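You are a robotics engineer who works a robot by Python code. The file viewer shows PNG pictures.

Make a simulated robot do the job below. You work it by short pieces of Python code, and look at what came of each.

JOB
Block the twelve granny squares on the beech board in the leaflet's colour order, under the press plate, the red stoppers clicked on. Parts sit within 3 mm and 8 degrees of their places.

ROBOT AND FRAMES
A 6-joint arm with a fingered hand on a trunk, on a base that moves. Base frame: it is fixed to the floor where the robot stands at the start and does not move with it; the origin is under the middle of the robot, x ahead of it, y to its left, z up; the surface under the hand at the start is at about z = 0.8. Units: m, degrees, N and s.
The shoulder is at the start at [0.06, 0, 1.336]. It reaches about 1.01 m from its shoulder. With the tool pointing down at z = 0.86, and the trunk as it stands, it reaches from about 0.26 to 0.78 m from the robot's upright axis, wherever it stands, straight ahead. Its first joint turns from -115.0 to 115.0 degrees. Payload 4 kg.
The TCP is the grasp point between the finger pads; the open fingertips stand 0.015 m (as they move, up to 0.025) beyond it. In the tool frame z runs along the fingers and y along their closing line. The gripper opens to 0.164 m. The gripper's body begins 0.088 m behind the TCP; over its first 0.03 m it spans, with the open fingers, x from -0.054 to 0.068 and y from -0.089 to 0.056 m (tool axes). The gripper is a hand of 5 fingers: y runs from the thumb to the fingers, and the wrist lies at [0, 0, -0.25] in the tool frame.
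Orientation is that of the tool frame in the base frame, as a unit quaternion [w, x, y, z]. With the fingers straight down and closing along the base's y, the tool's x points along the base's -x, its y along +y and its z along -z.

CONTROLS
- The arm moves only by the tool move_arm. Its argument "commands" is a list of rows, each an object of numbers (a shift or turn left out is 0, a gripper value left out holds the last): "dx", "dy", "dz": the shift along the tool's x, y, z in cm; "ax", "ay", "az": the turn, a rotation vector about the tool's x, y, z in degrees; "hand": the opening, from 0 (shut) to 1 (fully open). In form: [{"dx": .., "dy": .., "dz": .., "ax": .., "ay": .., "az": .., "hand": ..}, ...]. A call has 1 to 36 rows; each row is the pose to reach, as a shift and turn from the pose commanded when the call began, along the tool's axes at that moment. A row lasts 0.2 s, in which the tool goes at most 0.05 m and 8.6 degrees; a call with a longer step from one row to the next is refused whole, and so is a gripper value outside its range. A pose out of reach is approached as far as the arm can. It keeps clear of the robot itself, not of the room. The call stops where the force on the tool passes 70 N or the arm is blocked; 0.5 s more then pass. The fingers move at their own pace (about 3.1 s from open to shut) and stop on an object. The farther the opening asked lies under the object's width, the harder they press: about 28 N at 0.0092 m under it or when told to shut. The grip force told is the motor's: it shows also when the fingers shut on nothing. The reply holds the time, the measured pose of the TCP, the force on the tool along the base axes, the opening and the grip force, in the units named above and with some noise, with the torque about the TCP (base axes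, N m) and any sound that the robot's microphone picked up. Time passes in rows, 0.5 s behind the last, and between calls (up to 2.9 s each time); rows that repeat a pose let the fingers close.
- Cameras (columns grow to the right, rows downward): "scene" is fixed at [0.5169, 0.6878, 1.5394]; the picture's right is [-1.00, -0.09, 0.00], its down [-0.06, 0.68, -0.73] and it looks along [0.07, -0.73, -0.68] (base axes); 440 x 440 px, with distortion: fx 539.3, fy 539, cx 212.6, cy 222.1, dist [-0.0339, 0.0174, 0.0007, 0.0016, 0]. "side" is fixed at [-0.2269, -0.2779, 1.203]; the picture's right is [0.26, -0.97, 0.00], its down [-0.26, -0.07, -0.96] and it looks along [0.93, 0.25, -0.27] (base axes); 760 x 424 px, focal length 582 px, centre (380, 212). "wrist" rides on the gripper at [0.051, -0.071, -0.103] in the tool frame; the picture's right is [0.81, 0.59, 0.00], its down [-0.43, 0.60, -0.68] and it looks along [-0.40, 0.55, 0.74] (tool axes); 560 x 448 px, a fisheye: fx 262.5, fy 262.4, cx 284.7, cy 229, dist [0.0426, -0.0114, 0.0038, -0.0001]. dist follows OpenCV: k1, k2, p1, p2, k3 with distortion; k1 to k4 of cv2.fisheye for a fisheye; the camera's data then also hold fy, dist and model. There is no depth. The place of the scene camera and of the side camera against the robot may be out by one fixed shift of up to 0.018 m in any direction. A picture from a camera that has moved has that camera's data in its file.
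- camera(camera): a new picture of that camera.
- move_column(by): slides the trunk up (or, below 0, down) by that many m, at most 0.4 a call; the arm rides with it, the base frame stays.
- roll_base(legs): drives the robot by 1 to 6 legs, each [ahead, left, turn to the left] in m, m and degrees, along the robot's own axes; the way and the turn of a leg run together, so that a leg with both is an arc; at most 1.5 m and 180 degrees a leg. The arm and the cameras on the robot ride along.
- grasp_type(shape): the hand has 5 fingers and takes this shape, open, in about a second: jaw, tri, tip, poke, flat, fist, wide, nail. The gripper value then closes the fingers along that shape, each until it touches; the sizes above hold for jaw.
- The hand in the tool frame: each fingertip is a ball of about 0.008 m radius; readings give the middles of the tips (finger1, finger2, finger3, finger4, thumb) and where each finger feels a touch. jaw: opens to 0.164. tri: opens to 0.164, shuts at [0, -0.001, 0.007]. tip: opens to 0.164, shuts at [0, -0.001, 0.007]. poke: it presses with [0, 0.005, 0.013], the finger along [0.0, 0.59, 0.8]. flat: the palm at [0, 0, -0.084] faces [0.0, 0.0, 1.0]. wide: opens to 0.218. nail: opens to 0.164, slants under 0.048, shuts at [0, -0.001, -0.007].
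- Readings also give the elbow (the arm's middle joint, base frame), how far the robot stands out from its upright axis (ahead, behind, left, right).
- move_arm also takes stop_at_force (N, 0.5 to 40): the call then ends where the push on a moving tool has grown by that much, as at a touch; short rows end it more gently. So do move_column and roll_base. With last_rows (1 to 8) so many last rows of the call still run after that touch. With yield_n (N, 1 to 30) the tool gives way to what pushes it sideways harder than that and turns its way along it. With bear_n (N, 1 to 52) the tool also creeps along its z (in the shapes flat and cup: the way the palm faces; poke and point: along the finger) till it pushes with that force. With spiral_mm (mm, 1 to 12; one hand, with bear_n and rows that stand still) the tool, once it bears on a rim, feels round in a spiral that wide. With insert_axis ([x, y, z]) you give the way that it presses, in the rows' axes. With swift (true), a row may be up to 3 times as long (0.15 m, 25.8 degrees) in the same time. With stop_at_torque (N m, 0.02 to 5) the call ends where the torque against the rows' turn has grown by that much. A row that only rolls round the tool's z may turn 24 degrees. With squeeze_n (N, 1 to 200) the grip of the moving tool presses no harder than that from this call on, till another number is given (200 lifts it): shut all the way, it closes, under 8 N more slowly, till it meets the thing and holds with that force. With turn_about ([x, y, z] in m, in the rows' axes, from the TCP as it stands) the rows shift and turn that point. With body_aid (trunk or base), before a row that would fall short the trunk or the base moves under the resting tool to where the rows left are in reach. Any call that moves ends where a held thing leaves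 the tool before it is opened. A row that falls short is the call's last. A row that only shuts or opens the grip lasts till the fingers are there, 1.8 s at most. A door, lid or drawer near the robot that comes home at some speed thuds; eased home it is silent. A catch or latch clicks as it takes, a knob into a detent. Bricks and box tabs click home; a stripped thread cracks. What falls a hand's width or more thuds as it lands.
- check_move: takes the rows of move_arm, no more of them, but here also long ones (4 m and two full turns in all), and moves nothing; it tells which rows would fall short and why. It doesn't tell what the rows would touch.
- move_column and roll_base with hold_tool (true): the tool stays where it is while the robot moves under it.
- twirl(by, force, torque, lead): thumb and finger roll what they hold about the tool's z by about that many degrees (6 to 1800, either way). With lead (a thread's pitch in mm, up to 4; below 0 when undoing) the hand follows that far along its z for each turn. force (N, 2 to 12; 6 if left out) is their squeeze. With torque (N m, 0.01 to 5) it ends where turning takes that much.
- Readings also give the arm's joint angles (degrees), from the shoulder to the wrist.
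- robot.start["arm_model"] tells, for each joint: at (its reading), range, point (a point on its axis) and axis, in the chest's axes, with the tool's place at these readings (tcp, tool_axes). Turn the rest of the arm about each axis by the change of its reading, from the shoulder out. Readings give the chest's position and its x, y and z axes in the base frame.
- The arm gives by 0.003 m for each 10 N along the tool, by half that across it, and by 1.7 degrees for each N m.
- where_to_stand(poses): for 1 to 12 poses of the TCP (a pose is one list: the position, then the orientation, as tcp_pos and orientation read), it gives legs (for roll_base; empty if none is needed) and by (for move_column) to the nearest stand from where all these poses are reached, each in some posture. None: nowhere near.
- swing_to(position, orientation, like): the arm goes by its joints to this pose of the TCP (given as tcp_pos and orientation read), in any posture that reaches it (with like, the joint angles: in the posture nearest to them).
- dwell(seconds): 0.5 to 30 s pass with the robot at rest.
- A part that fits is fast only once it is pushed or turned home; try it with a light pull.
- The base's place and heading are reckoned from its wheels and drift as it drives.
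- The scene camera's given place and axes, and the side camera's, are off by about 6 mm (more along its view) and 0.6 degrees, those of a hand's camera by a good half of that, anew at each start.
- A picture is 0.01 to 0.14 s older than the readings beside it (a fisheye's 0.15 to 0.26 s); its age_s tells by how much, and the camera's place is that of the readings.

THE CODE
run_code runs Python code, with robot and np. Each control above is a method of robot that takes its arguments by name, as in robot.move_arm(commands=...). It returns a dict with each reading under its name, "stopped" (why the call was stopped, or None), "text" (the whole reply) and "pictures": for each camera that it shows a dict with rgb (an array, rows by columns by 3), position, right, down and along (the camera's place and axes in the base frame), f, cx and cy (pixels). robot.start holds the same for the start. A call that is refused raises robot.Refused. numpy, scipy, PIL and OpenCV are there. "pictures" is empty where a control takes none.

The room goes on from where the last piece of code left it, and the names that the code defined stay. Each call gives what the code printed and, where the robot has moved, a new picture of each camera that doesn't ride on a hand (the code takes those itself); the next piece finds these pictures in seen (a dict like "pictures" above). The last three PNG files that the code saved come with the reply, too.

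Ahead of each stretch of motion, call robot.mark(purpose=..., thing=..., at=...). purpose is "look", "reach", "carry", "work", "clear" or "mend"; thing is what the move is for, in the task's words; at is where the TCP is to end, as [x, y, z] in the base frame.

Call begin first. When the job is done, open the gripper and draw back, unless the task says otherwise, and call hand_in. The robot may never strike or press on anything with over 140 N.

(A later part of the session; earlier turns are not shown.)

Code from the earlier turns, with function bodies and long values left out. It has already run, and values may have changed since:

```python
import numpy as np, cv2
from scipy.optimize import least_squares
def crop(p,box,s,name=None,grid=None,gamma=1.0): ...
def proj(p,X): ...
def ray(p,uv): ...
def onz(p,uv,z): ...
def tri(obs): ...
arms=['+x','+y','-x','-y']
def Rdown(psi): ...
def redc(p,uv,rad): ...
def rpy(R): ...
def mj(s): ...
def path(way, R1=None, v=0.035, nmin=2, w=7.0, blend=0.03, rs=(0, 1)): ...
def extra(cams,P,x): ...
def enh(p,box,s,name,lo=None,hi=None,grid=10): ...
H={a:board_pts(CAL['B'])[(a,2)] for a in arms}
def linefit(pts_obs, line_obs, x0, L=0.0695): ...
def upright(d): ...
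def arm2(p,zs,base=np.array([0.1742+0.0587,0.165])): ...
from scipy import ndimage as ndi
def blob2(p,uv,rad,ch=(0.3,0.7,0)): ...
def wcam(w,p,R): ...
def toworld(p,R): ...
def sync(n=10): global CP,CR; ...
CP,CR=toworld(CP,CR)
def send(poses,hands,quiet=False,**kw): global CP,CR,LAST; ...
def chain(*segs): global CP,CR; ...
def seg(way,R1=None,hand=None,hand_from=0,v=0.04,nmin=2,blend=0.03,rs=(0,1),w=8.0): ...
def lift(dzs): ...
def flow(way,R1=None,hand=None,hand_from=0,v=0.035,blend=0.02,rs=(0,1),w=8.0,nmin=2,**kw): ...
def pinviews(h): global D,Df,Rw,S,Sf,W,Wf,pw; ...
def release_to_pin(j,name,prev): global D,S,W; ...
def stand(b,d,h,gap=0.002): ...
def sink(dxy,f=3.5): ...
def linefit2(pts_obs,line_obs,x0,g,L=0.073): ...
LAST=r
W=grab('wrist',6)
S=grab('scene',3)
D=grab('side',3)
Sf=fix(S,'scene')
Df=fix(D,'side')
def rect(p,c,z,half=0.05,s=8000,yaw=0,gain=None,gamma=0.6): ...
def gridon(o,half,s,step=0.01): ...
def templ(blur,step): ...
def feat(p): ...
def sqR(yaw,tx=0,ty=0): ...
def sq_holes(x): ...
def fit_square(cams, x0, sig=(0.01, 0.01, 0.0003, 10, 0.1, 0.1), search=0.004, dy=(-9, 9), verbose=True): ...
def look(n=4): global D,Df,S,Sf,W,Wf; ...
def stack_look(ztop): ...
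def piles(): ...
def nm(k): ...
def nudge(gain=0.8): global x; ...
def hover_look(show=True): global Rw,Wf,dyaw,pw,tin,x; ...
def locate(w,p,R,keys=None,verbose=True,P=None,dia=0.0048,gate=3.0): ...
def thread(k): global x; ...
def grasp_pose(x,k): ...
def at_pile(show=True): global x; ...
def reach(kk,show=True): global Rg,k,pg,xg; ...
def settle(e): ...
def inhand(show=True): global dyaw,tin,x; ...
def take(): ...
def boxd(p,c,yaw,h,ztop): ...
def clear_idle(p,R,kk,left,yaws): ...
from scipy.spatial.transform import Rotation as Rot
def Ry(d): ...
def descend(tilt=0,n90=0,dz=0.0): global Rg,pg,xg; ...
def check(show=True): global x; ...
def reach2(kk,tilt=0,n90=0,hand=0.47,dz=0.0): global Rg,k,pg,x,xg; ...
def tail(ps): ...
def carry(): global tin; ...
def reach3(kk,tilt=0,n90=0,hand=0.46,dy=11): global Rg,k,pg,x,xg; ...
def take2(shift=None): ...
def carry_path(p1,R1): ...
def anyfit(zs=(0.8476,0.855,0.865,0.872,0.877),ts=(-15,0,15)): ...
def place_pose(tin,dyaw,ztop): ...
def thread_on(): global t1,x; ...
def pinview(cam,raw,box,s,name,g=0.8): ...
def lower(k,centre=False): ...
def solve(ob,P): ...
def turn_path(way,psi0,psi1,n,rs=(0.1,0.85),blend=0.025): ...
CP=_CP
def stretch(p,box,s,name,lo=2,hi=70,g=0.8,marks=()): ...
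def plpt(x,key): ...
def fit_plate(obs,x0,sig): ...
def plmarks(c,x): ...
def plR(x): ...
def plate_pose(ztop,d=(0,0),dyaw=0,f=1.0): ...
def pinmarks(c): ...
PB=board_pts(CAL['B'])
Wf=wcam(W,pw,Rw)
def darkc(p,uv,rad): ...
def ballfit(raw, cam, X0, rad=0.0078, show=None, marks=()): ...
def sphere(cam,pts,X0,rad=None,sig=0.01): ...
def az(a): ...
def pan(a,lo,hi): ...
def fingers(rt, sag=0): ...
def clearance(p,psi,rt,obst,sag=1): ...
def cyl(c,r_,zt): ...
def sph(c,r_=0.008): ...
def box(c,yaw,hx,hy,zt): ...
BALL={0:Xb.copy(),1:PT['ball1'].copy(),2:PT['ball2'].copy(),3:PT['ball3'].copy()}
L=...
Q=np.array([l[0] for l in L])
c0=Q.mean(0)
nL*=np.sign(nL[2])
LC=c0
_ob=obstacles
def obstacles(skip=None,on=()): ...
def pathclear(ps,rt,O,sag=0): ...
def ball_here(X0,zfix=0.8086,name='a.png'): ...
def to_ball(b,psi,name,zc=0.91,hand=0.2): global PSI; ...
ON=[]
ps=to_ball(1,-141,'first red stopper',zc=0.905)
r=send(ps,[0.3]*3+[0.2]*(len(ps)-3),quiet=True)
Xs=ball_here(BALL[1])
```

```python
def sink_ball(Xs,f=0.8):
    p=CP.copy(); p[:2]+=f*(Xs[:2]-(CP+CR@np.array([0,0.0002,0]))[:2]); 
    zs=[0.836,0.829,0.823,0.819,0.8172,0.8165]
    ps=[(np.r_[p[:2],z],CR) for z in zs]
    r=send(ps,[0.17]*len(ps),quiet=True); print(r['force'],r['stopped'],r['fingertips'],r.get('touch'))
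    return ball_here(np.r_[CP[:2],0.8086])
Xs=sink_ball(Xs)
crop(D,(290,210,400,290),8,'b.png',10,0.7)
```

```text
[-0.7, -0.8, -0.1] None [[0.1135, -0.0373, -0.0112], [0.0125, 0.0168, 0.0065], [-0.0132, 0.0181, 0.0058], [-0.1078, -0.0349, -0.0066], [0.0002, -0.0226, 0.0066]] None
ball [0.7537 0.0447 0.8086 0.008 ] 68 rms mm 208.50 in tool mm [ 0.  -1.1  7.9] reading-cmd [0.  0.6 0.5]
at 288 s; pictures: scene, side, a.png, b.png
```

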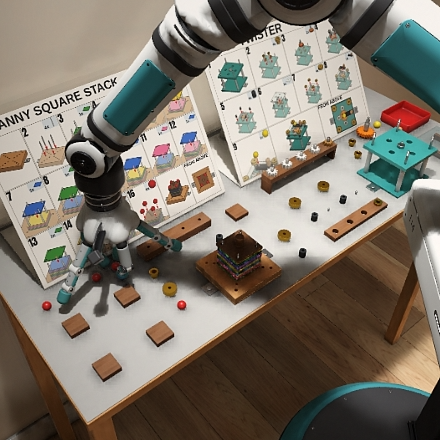

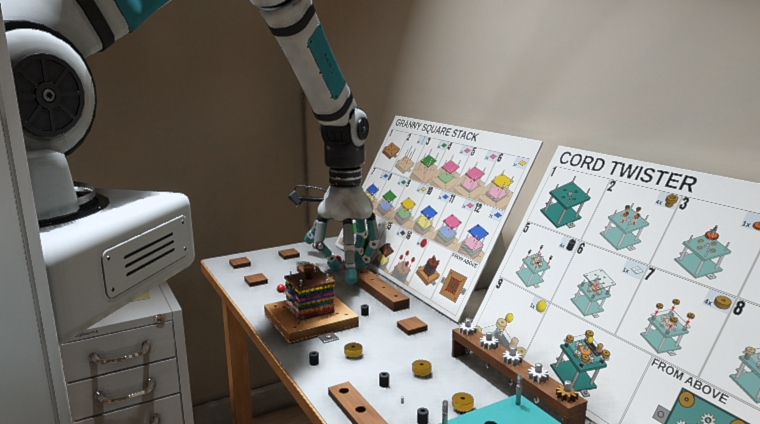

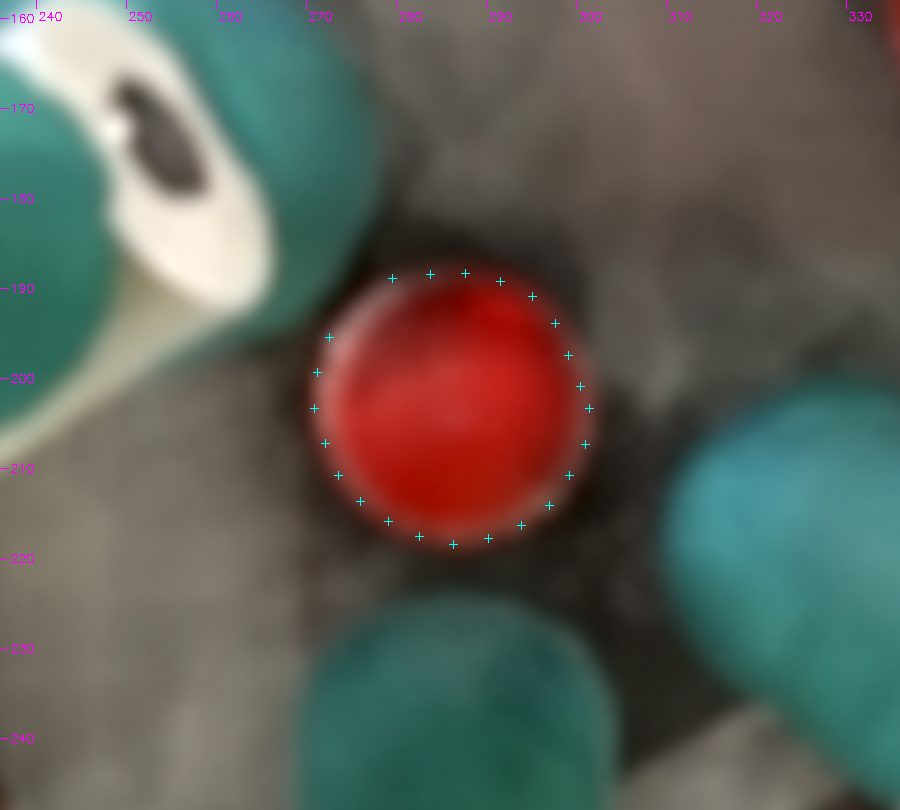

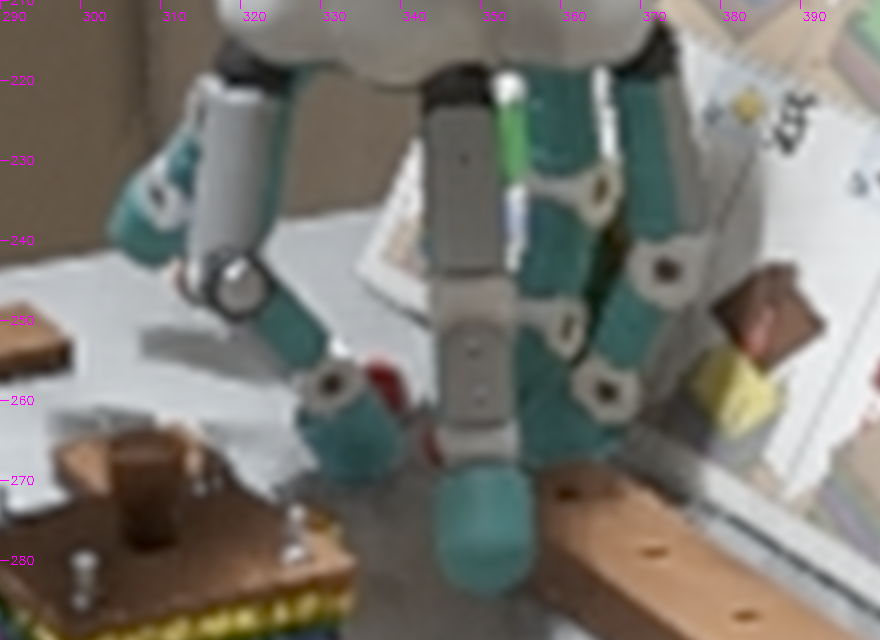

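```python
def close_ball(a,name,shift=(0,0,0.001)):
    robot.mark(purpose='carry',thing=name+' onto its pin',at=[float(H[a][0]),float(H[a][1]),0.888])
    p=CP+CR@np.array(shift)
    r=send([(p,CR),(p,CR),(p,CR)],[0.14,0.03,0.03],squeeze_n=7,quiet=True); print(r['force'],r['finger_force'],r['width'],r['fingertips'],r.get('touch'))
    return r
def ball_inhand(name='a.png'):
    look(16)
    t0=np.array([0,0.0003,0.0075]); X0=CP+CR@t0
    pts=ballfit(W,Wf,X0,rad=0.008); good=[u for u,f_ in pts if not f_]
    xs,rms=sphere(Wf,good,X0,sig=np.array([0.0007,0.0007,0.002])); t=CR.T@(xs[:3]-CP); print('in tool mm',np.round(t*1000,2),'r',round(xs[3]*1000,2),len(good),'rms %.2f'%(rms*1000),'px',proj(Wf,xs[:3])[0])
    stretch(W,(237,160,337,250),9,name,lo=0,hi=100,marks=[(u_,(0,255,255)) for u_ in good[::2]]+[(proj(Wf,xs[:3])[0],(255,255,0))])
    return t
r=close_ball('-y','first red stopper',(0,-0.0003,0.001)); tB=ball_inhand()
```

```text
[0.6, -0.7, 0.9] 6.9 0.0131 [[0.0992, -0.032, 0.0], [0.0078, 0.0109, 0.007], [-0.0081, 0.0106, 0.0059], [-0.1012, -0.0328, 0.0], [-0.0002, -0.0134, 0.0061]] [None, [0.0059, 0.0063, 0.0075], [-0.0039, 0.0071, 0.0083], None, [0.0, -0.007, 0.0064]]
in tool mm [-0.54 -0.39  7.14] r 7.83 22 rms 570.49 px [286.0456 205.3512]
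at 290 s; pictures: scene, side, a.png
```

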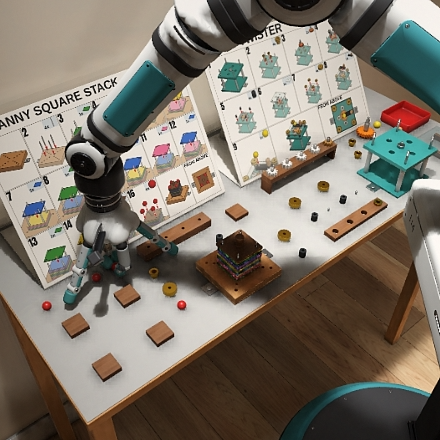

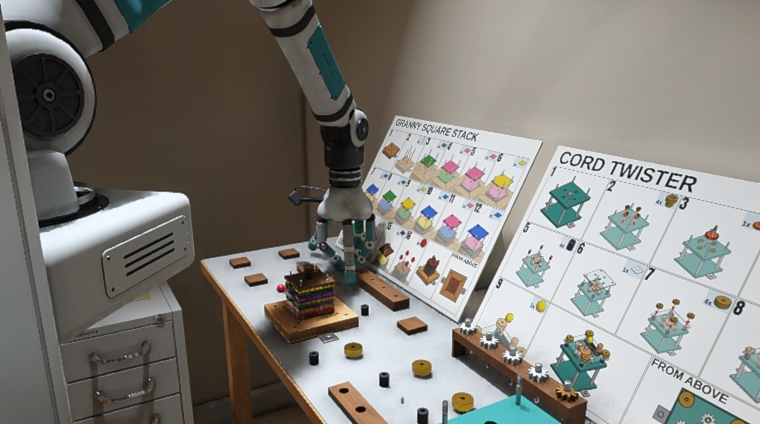

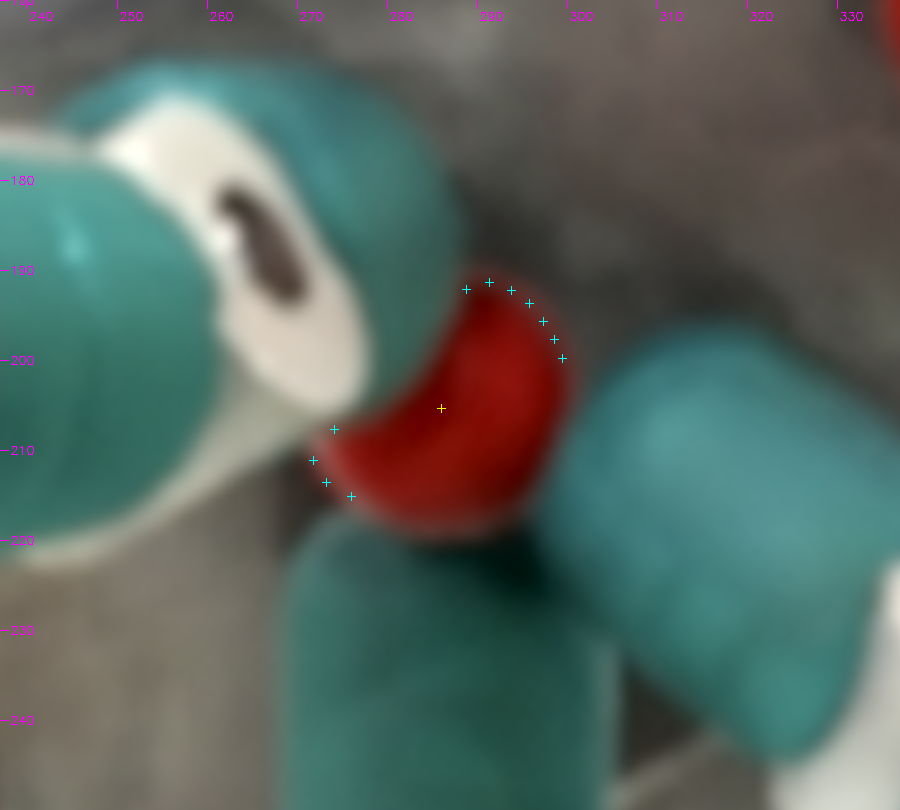

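```python
def ball_outline(Xc):
    im=W['rgb'].astype(float); u0=proj(Wf,Xc)[0]; ch=im[...,0]-im[...,1]; pts=[]
    for an in list(range(-72,8,4))+list(range(56,150,4)):
        e_=np.array([np.cos(np.radians(an)),np.sin(np.radians(an))]); t=np.arange(9,21,0.1); U=u0+t[:,None]*e_
        v=ndi.map_coordinates(ch,[U[:,1],U[:,0]],order=3); g=ndi.gaussian_filter1d(v,6,order=1); g[:30]=0; g[-20:]=0
        pts.append(U[np.argmin(g)])
    return pts
def ball_inhand(name='a.png',fresh=True):
    if fresh: look(16)
    c=wcam(W,CP,CR); X0=CP+CR@np.array([-0.0001,0.0001,0.0075]); good=ball_outline(X0)
    xs,rms=sphere(c,good,X0,sig=np.array([0.0007,0.0007,0.002])); t=CR.T@(xs[:3]-CP); print('in tool mm',np.round(t*1000,2),'r',round(xs[3]*1000,2),'rms %.2f'%(rms*1000),'px',proj(c,xs[:3])[0])
    if name: stretch(W,(237,160,337,250),9,name,lo=0,hi=100,marks=[(u_,(0,255,255)) for u_ in good[::2]]+[(proj(c,xs[:3])[0],(255,255,0))])
    return t
tB=ball_inhand(None,False)
ZTIP=0.880
def carry_ball(a,psi):
    R=Rdown(psi); ph=np.r_[H[a][:2],ZTIP+0.009+0.008]-R@tB
    p0=CP.copy(); d=ph[:2]-p0[:2]
    ps=[(p0,CR),(p0,CR)]+tail(path([[*p0[:2],0.865],[*(p0[:2]+0.35*d),0.924],[*ph[:2],0.926],ph],R,v=0.03,blend=0.02,rs=(0.22,0.8) if abs(psi-rpy(CR)[2])>25 else (0,1)))
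    O=obstacles(CUR,ON); print(len(ps),pathclear(ps[3:],0.0145,O,1))
    return ps
CUR=1; ps=carry_ball('-y',-120)
r=send(ps,[0.02]*len(ps),squeeze_n=16,quiet=True); print(r['force'],r['finger_force'],r['width'],r['stopped'],np.array(r['tcp_pos'])-CP)
tB=ball_inhand(None)
Xc=CP+CR@tB
mk=lambda c:[(proj(c,H[a_]+[0,0,0.0604])[0],(0,255,255)) for a_ in arms]+[(proj(c,Xc)[0],(255,255,0))]
stretch(W,(215,100,375,260),6,'a.png',lo=0,hi=95,marks=mk(Wf))
stretch(D,(295,240,355,295),16,'b.png',lo=0,hi=95,marks=mk(Df))
stretch(S,(212,200,268,256),17,'c.png',lo=0,hi=95,marks=mk(Sf))
```

```text
in tool mm [-0.72 -0.55  7.91] r 7.84 rms 95.67 px [285.5835 204.4505]
20 {'rack': 12.3, 'stack': 18.7, 'knob': 10.8, 'leaf': 18.4}
[0.9, -0.8, 0.4] 15.7 0.0124 None [ 0.0009 -0.0002  0.0008]
in tool mm [-0.53 -0.69  7.68] r 7.7 rms 213.75 px [285.7148 204.3579]
at 294 s; pictures: scene, side, a.png, b.png, c.png
```

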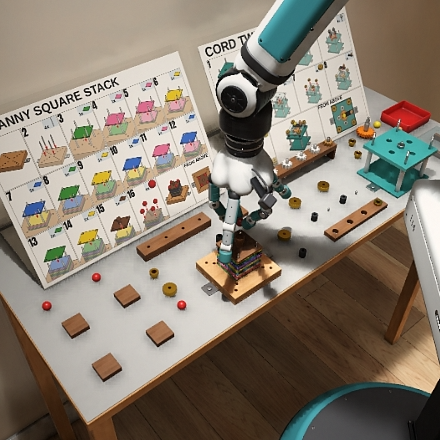

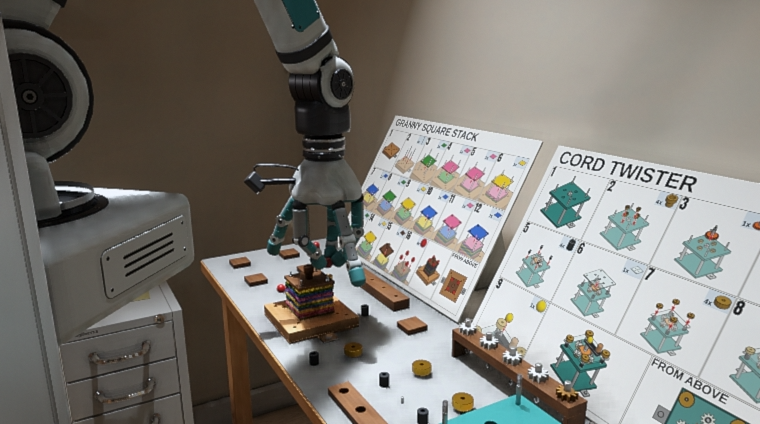

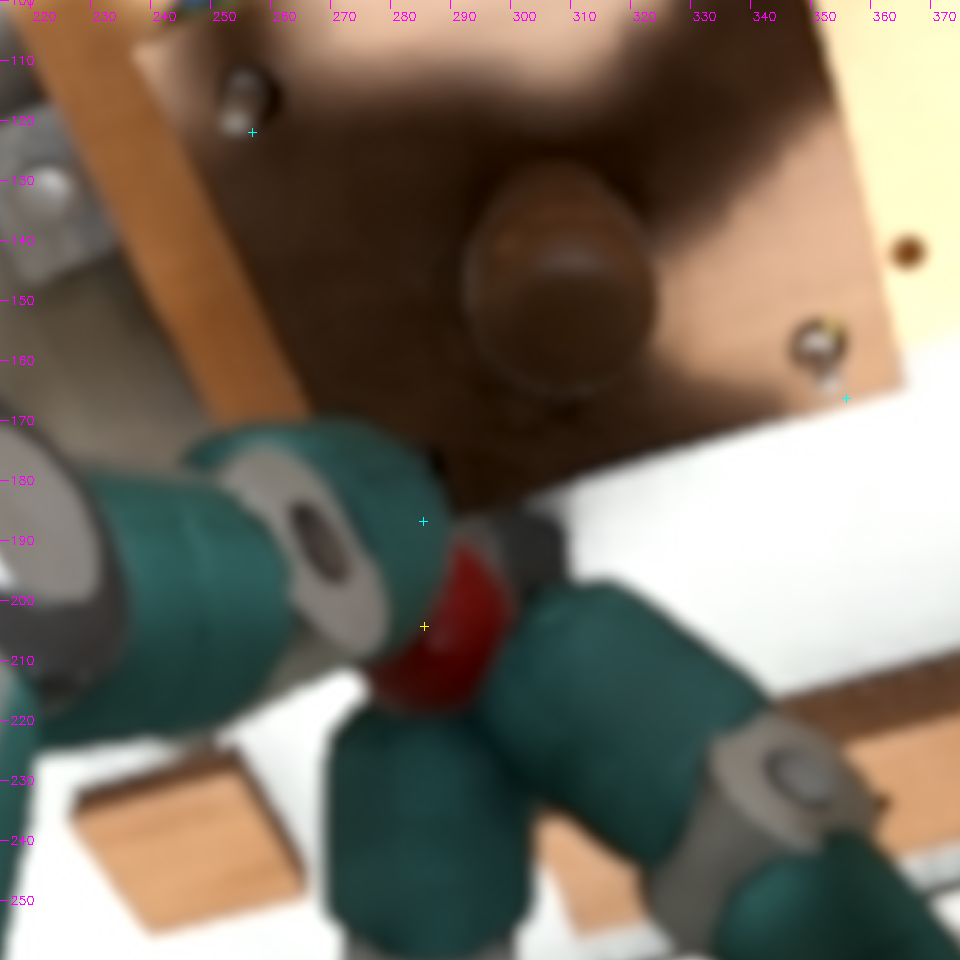

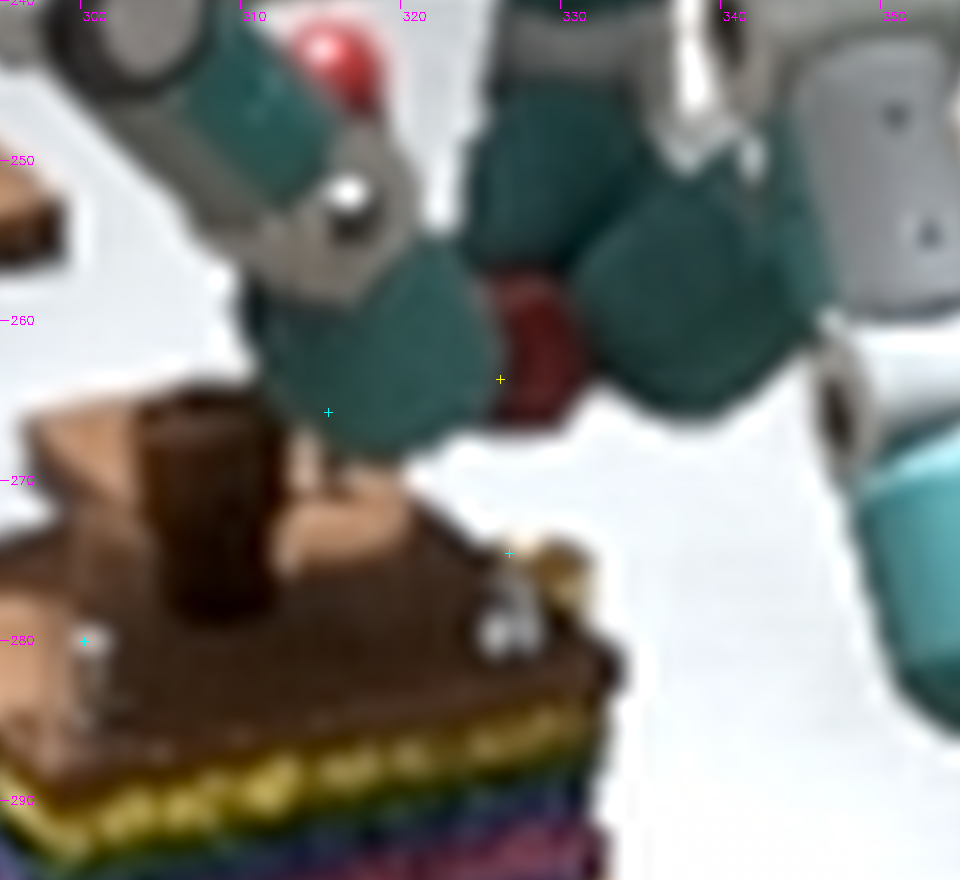

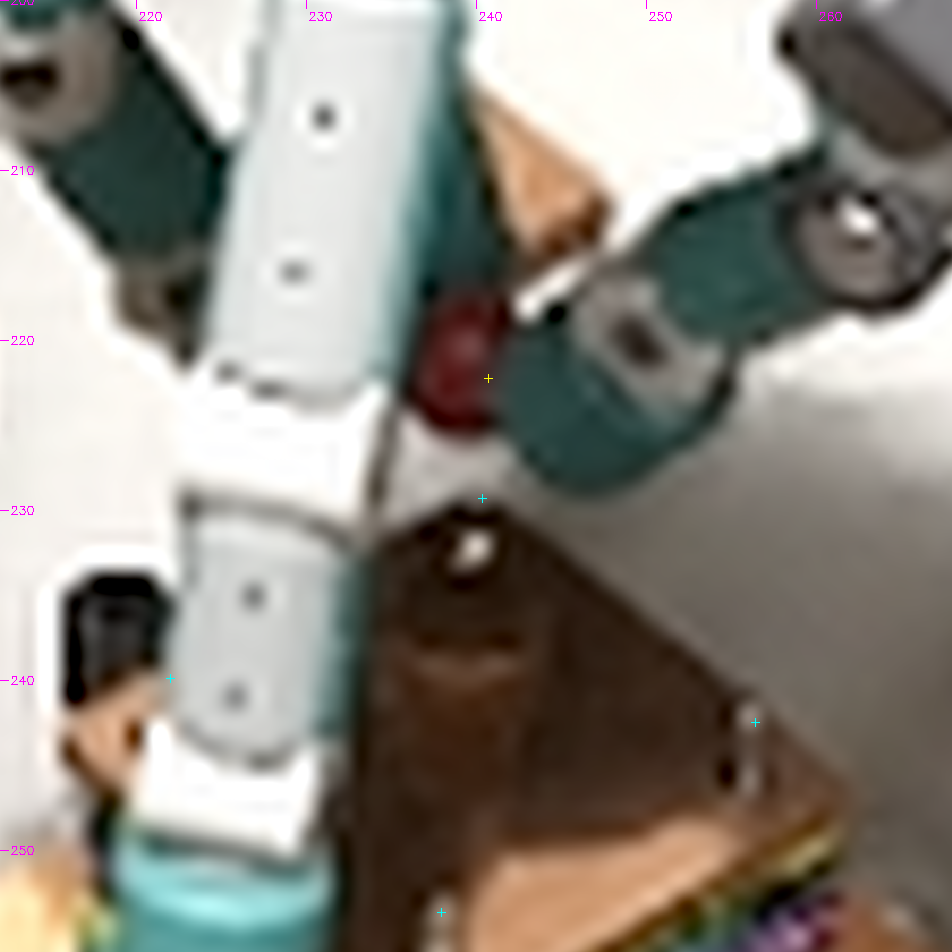

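```python
LAST=robot.dwell(seconds=0.6); print(np.array(LAST['tcp_pos'])-CP, LAST['fingertips'])
look(24); tB=ball_inhand(None,False); Xc=CP+CR@tB
stretch(W,(200,30,400,230),5,'a.png',lo=0,hi=95,marks=mk(Wf)+[(proj(Wf,PB[k_])[0],(0,255,0)) for k_ in PB if k_[1]<2]+[(proj(Wf,H[a_]+[0,0,0.052])[0],(255,0,255)) for a_ in arms])
stretch(D,(312,250,342,284),28,'b.png',lo=0,hi=95,marks=mk(Df))
stretch(S,(226,210,256,240),30,'c.png',lo=0,hi=95,marks=mk(Sf))
```

```text
[ 0.0006 -0.0001  0.0006] [[0.0899, -0.0301, 0.0055], [0.0072, 0.0101, 0.0061], [-0.0064, 0.011, 0.0058], [-0.0999, -0.0317, 0.0002], [-0.0004, -0.0123, 0.0047]]
in tool mm [-0.52 -0.7   7.72] r 7.7 rms 214.27 px [285.7249 204.3144]
at 295 s; pictures: scene, side, a.png, b.png, c.png
```

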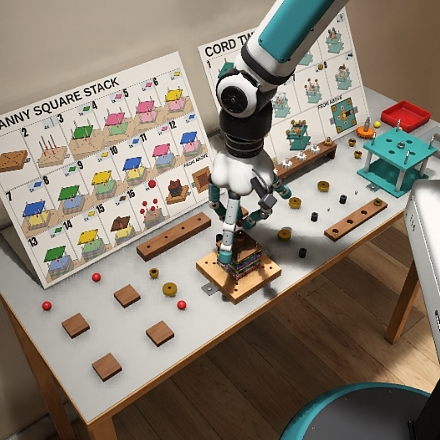

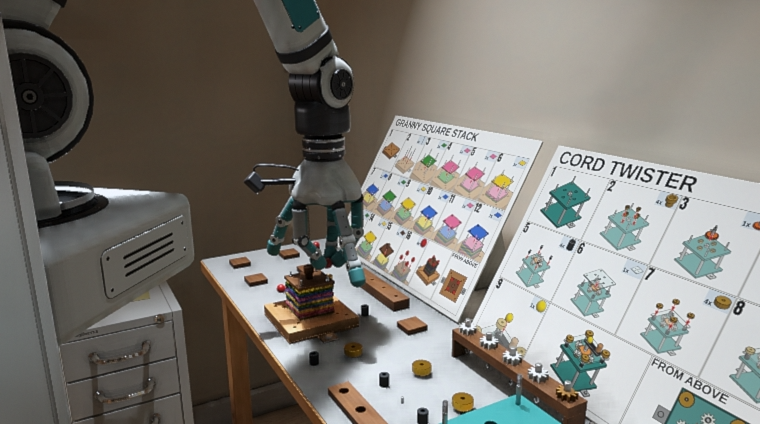

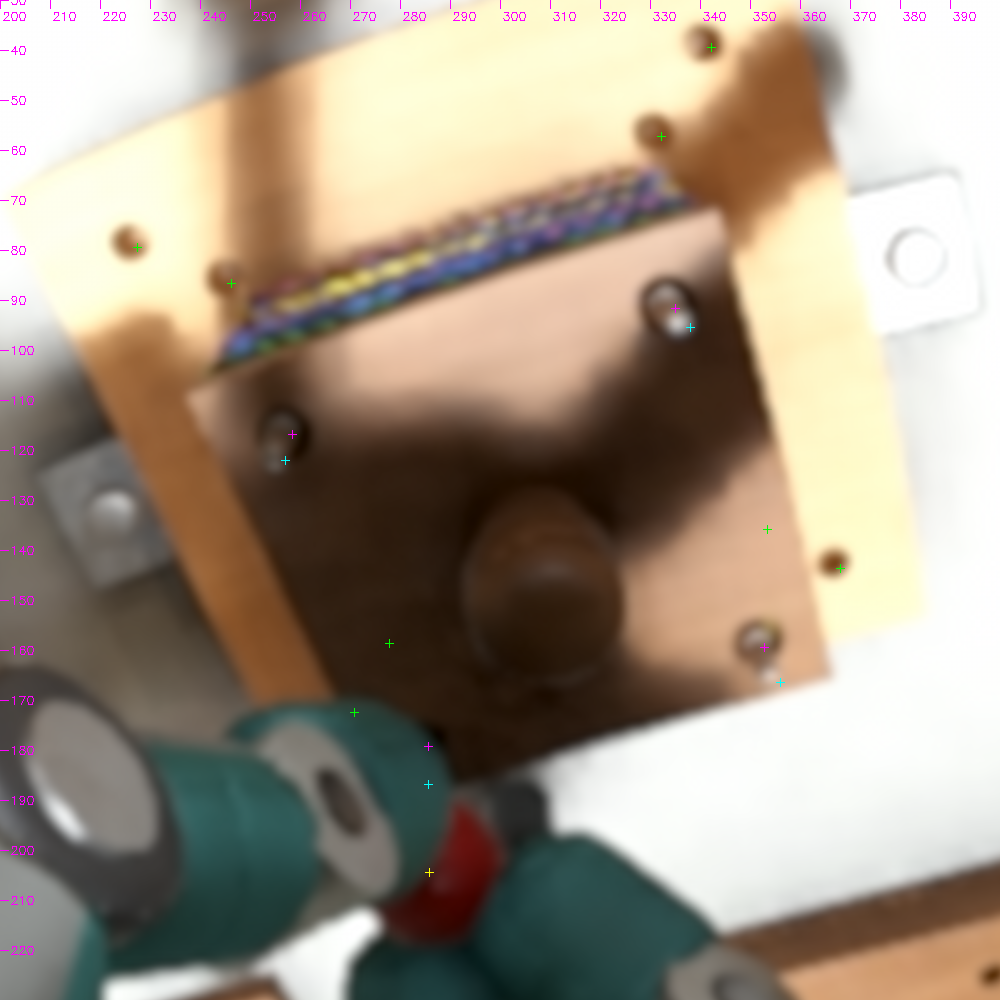

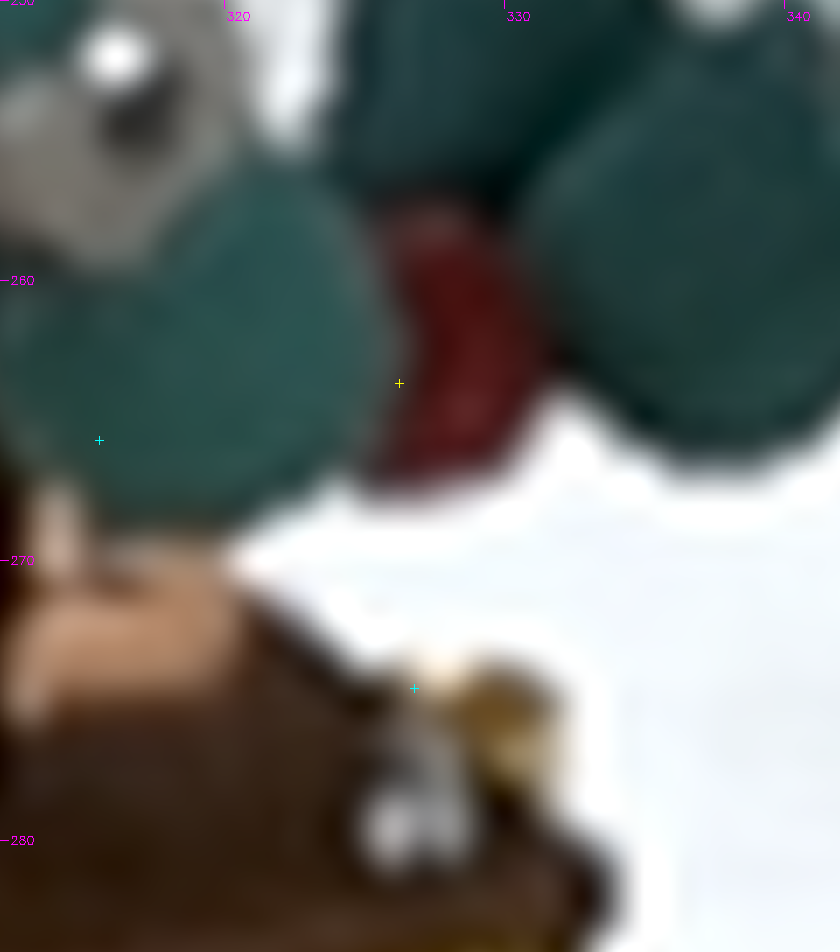

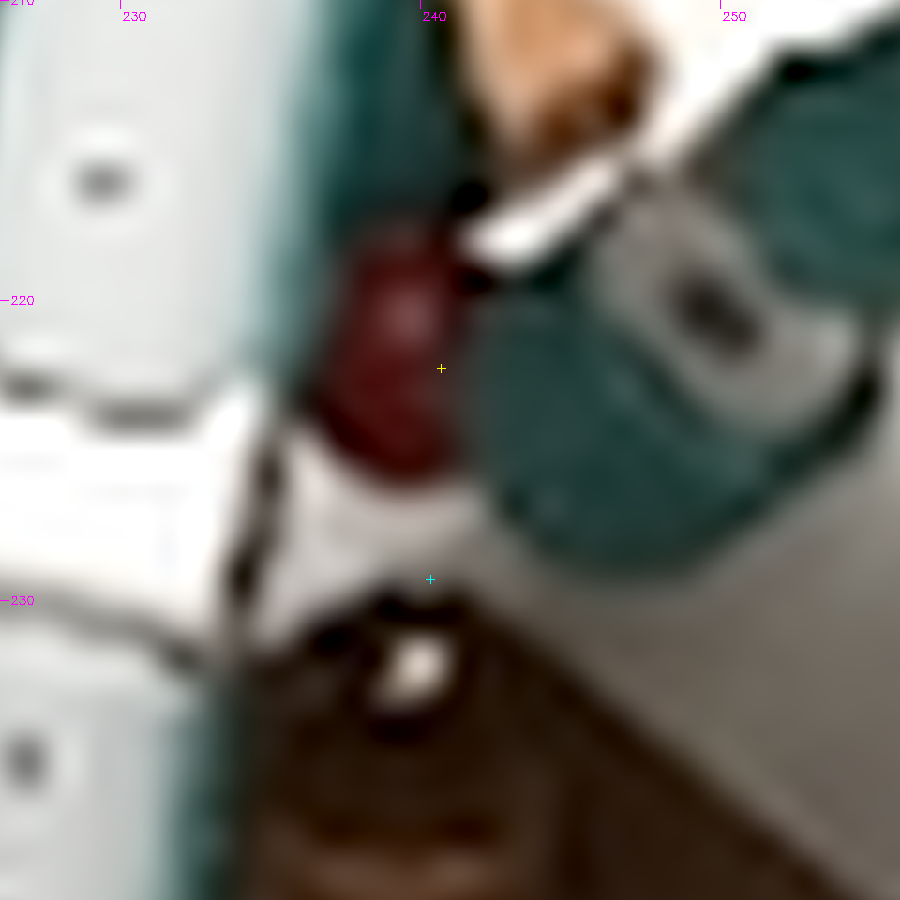

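```python
def edge_pts(raw,uc,rp,angs):
    g=raw['rgb'].astype(float).mean(2); out=[]
    for an in angs:
        e_=np.array([np.cos(np.radians(an)),np.sin(np.radians(an))]); t=np.arange(rp-2.5,rp+2.5,0.05); U=np.array(uc)+t[:,None]*e_
        v=ndi.map_coordinates(g,[U[:,1],U[:,0]],order=3); out.append(U[np.argmax(np.gradient(ndi.gaussian_filter1d(v,6)))])
    return out
def board_obs(gate=3.5):
    c=wcam(W,CP,CR); ob=[]
    for kk in PB:
        if kk[1]>1: continue
        u=proj(c,PB[kk])[0]; rad=262*0.0024/np.linalg.norm(PB[kk]-c['position'])
        b,a_,q=blob2(W,u,rad,ch=(0,0.5,0.5))
        if b is not None and a_>0.25 and q<0.12 and np.linalg.norm(b-u)<gate: ob.append((PB[kk],b,0.5))
    return ob
def joint(wobs,side_e=(),scene_e=(),extra=(),t0=(-0.0001,0.0,0.0075)):
    X0=CP+CR@np.array(t0); wb=ball_outline(X0)
    def un(x): return CP+x[:3],Rot.from_rotvec(x[3:6]).as_matrix()@CR
    def f(x):
        p,R=un(x); c=wcam(W,p,R); X=p+R@x[6:9]; res=[((proj(c,Q)[0]-np.array(u))/s_) for Q,u,s_ in wobs]
        D_=ray(c,np.array(wb)); res.append((np.linalg.norm(np.cross(D_,X-c['position']),axis=1)-x[9])/0.0005)
        for cam,e_ in ((Sf,scene_e),(Df,side_e)):
            if len(e_): res.append((np.linalg.norm(np.cross(ray(cam,np.array(e_)),X-cam['position']),axis=1)-0.0079)/0.0006)
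        for cam,u,s_ in extra: res.append((proj(cam,X)[0]-np.array(u))/np.array(s_))
        res+=[x[:3]/0.0015,x[3:6]/np.radians([0.2,0.2,0.5]),(x[6:9]-np.array(t0))/np.array([0.0005,0.0005,0.001]),[(x[9]-0.0078)/0.0002]]
        return np.concatenate(res)
    s=least_squares(f,np.r_[np.zeros(6),t0,0.0078],x_scale=0.001,loss='soft_l1'); x_=s.x; p,R=un(x_); X=p+R@x_[6:9]
    print('hand off mm',np.round(x_[:3]*1000,2),'rot',np.round(np.degrees(x_[3:6]),2),'ball in tool',np.round(x_[6:9]*1000,2),'res',np.round(s.fun[:2*len(wobs)].reshape(-1,2),1).tolist())
    print('ball',X,'side px',proj(Df,X)[0],'scene px',proj(Sf,X)[0]); return X,p,R
wobs=board_obs(); print([np.round(o_[1],1).tolist() for o_ in wobs])
se=edge_pts(D,(326.3,262.4),5.4,range(30,105,12)); ce=edge_pts(S,(239.9,221.9),4.5,range(70,150,12)); print(np.round(se,1).tolist(),np.round(ce,1).tolist())
X,p_,R_=joint(wobs); print('wrist only: off pin mm',(X-H['-y'])[:2]*1000)
X,p_,R_=joint(wobs,se,ce,[(Df,(326.3,262.4),(0.6,0.3)),(Sf,(239.9,221.9),(0.6,0.3))]); print('all: off pin mm',(X-H['-y'])[:2]*1000)
c=wcam(W,p_,R_)
for a_,u,uh in (('+y',(335.6,94.4),(333,90.6)),('-x',(255,122),(256.6,116.6)),('+x',(354,165.2),(351.6,158.2))):
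    print(a_,'tip',np.round((onz(c,np.array([u]),0.8795)[0]-H[a_])[:2]*1000,2),'hole',np.round((onz(c,np.array([uh]),0.8715)[0]-H[a_])[:2]*1000,2))
```

```text
[[366.6, 142.6], [341.2, 38.4], [330.6, 56.2], [225.5, 78.7], [243.9, 86.2]]
[[331.3, 265.3], [330.6, 266.3], [329.8, 267.2], [328.6, 267.5], [327.5, 267.9], [326.3, 268.2], [325.1, 268.0]] [[241.4, 226.1], [240.5, 226.4], [239.6, 226.5], [238.6, 226.4], [237.8, 225.9], [237.0, 225.3], [236.5, 224.6]]
hand off mm [ 1.22 -0.04 -0.35] rot [-0.03 -0.09  0.01] ball in tool [-0.57 -0.52  7.93] res [[0.5, 0.9], [-1.4, 0.0], [-0.2, -0.0], [0.1, 0.1], [0.9, -0.7]]
ball [0.5331 0.0015 0.8966] side px [326.6955 263.7234] scene px [239.904  222.3968]
wrist only: off pin mm [1.3343 0.0796]
hand off mm [ 1.23 -0.    0.6 ] rot [ 0.   -0.03 -0.01] ball in tool [-0.34 -0.77  7.4 ] res [[0.0, 0.1], [-1.9, 0.2], [-0.6, -0.1], [0.8, -0.2], [1.4, -1.0]]
ball [0.533  0.0018 0.8981] side px [326.4114 262.7884] scene px [239.981  221.9234]
all: off pin mm [1.2338 0.4386]
+y tip [ 0.28 -0.21] hole [ 0.26 -0.13]
-x tip [ 0.39 -0.75] hole [ 0.36 -0.48]
+x tip [ 0.35 -0.27] hole [0.46 0.12]
at 295 s; pictures: none, as the robot has not moved
```

```python
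def feel_down(d,zb,zend,thr=3):
    # d: lateral correction, zb: present height of the ball's middle
    global DZB
    DZB=zb-CP[2]
    p=CP+[d[0],d[1],0]; zs=[zb-0.003,zb-0.0055]+list(np.arange(zb-0.0072,zend-1e-6,-0.0012))
    ps=[(np.r_[p[:2],z-DZB],CR) for z in zs]
    r=send(ps,[None]*len(ps),quiet=True,stop_at_force=thr)
    print(r['stopped'],r['force'],r['finger_force'],r['width'],[l for l in r['text'].split('\n') if 'sound' in l or 'click' in l]); print('ball z by cmd %.4f'%(CP[2]+DZB),'reading-cmd',np.round((np.array(r['tcp_pos'])-CP)*1000,1)); return r
r=feel_down((-0.0009,-0.0007),0.8975,0.8795)
look(16); Xc=CP+CR@tB
stretch(W,(240,130,340,240),9,'a.png',lo=0,hi=95,marks=mk(Wf))
stretch(D,(305,258,345,292),24,'b.png',lo=0,hi=95,marks=mk(Df))
stretch(S,(224,214,258,244),28,'c.png',lo=0,hi=95,marks=mk(Sf))
```

```text
None [0.6, -0.6, 2.6] 15.9 0.0114 []
ball z by cmd 0.8795 reading-cmd [-0.   0.6  2.2]
at 298 s; pictures: scene, side, a.png, b.png, c.png
```

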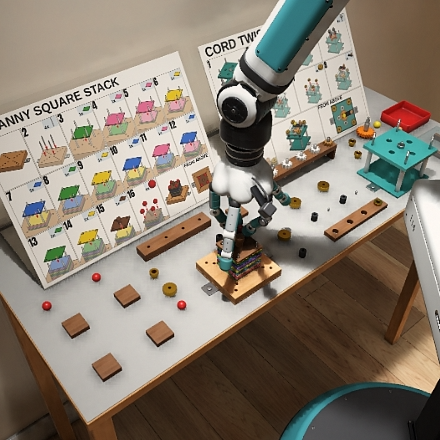

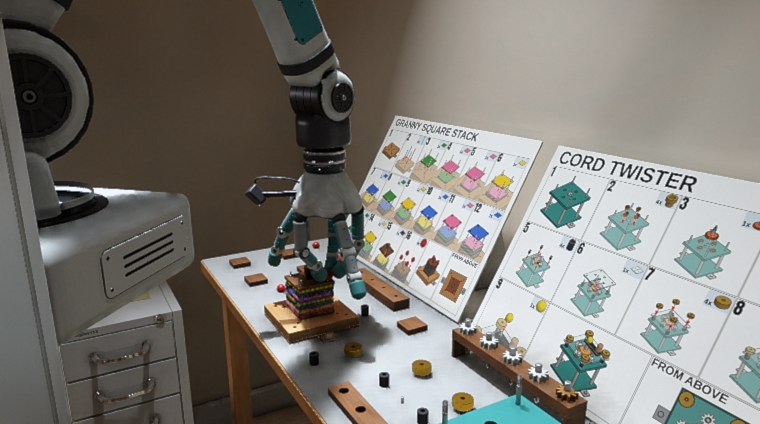

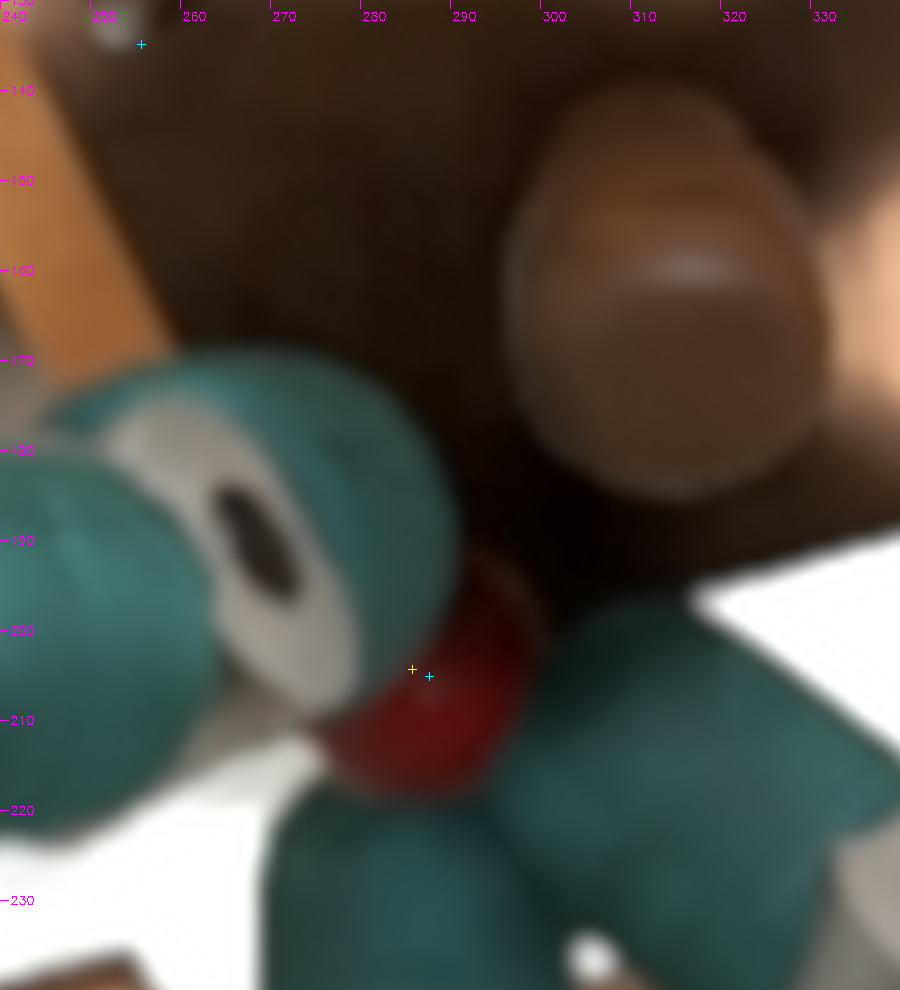

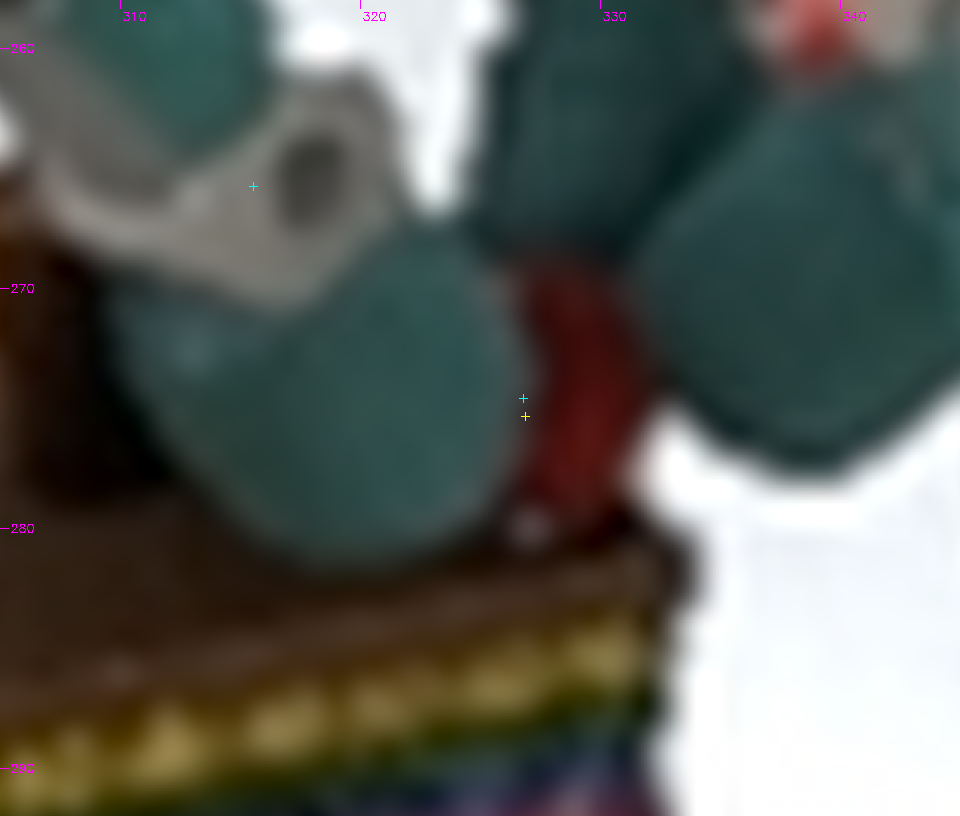

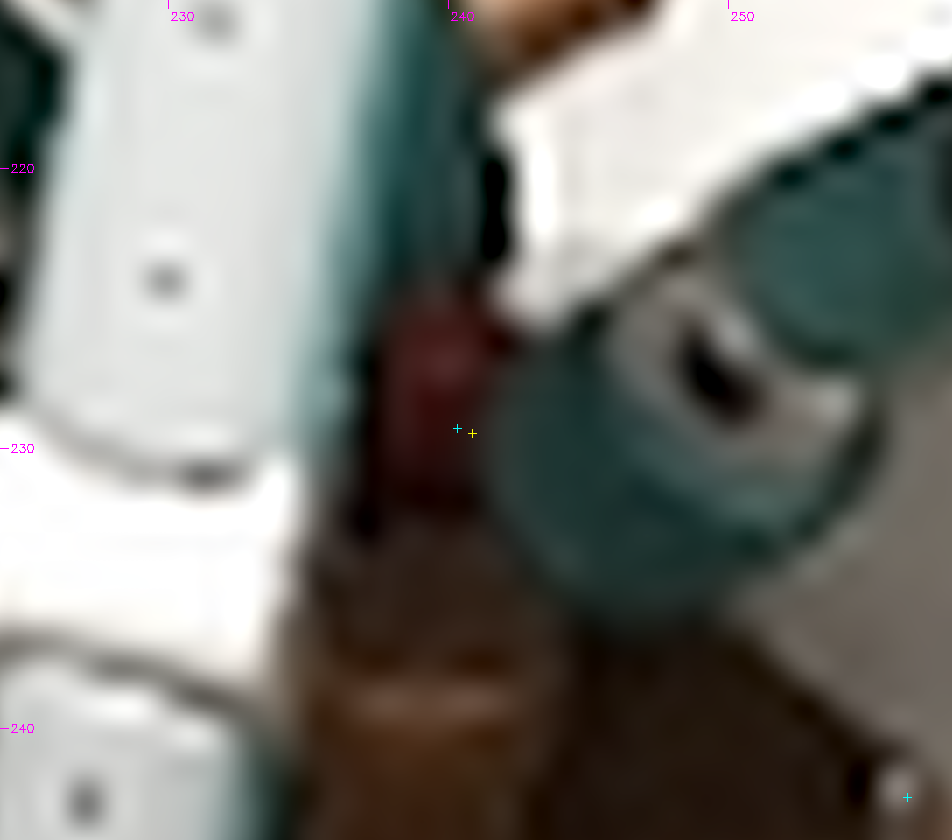

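```python
print(LAST['text'])
robot.mark(purpose='work',thing='first red stopper',at=[float(CP[0]),float(CP[1]),float(CP[2]-0.002)])
ps=[(CP+[0,0,-z],CR) for z in (0.0008,0.0016,0.0024,0.0032,0.004)]
r=send(ps,[None]*len(ps),quiet=True,stop_at_force=12); print(r['text']); print(CP)
look(16); Xc=CP+CR@tB
stretch(D,(305,258,345,292),24,'b.png',lo=0,hi=95,marks=mk(Df)); ball_inhand('a.png',False)
```

```text
time: 297.5
tcp_pos: [0.5317, 0.0017, 0.8891]
orientation: [-0.001, 0.865, 0.501, 0.001]
force: [0.6, -0.6, 2.6]
torque: [0.0, -0.03, 0.05]
width: 0.0114
finger_force: 15.9
shape: tri
fingertips: [[0.0899, -0.0301, 0.0055], [0.0072, 0.0101, 0.0061], [-0.0076, 0.0098, 0.0058], [-0.0989, -0.0322, 0.0], [0.0004, -0.012, 0.0061]]
touch: [-, [0.0034, 0.0061, 0.0084], [-0.0033, 0.0072, 0.0072], -, [-0.0009, -0.0073, 0.0067]]
joint angles: [25.2, 21.4, 0.0, 131.2, 0.3, 27.3, 4.2]
elbow: [0.3305, 0.0972, 1.477]
joints allow a turn about the tool's z of: [160.0, -170.0]
trunk travel left (down, up): [-0.694, 0.296]
robot x, y, heading: [0.1223, 0.1676, 0.1]
stands out: [0.47, 0.343, 0.32, 0.308]
chest position: [0.1228, 0.1662, 1.1662]
chest axes: [[1.0, -0.0011, -0.0009], [0.0011, 1.0, -0.0003], [0.0009, 0.0003, 1.0]]
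heard: snap
time: 299.0
tcp_pos: [0.532, 0.0026, 0.8867]
orientation: [0.0, 0.865, 0.501, 0.001]
force: [-0.4, -0.2, 10.7]
torque: [-0.01, -0.01, 0.02]
width: 0.0114
finger_force: 16.2
shape: tri
fingertips: [[0.0899, -0.0301, 0.0055], [0.0072, 0.0101, 0.0061], [-0.0076, 0.0098, 0.0058], [-0.1005, -0.032, -0.0002], [0.0004, -0.012, 0.0061]]
touch: [-, [0.0041, 0.006, 0.008], [-0.0046, 0.0073, 0.007], -, [0.0003, -0.0073, 0.0073]]
joint angles: [25.3, 21.6, 0.0, 131.3, 0.3, 26.9, 4.2]
elbow: [0.3372, 0.0959, 1.478]
joints allow a turn about the tool's z of: [160.0, -170.0]
trunk travel left (down, up): [-0.694, 0.296]
robot x, y, heading: [0.1223, 0.1676, 0.1]
stands out: [0.469, 0.343, 0.32, 0.308]
chest position: [0.1224, 0.1658, 1.1659]
chest axes: [[1.0, -0.0011, -0.0005], [0.0011, 1.0, -0.0004], [0.0005, 0.0004, 1.0]]
[0.5317 0.0011 0.8829]
in tool mm [-0.6  -0.65  7.43] r 7.98 rms 211.58 px [285.662  204.7697]
at 299 s; pictures: scene, side, b.png, a.png
```

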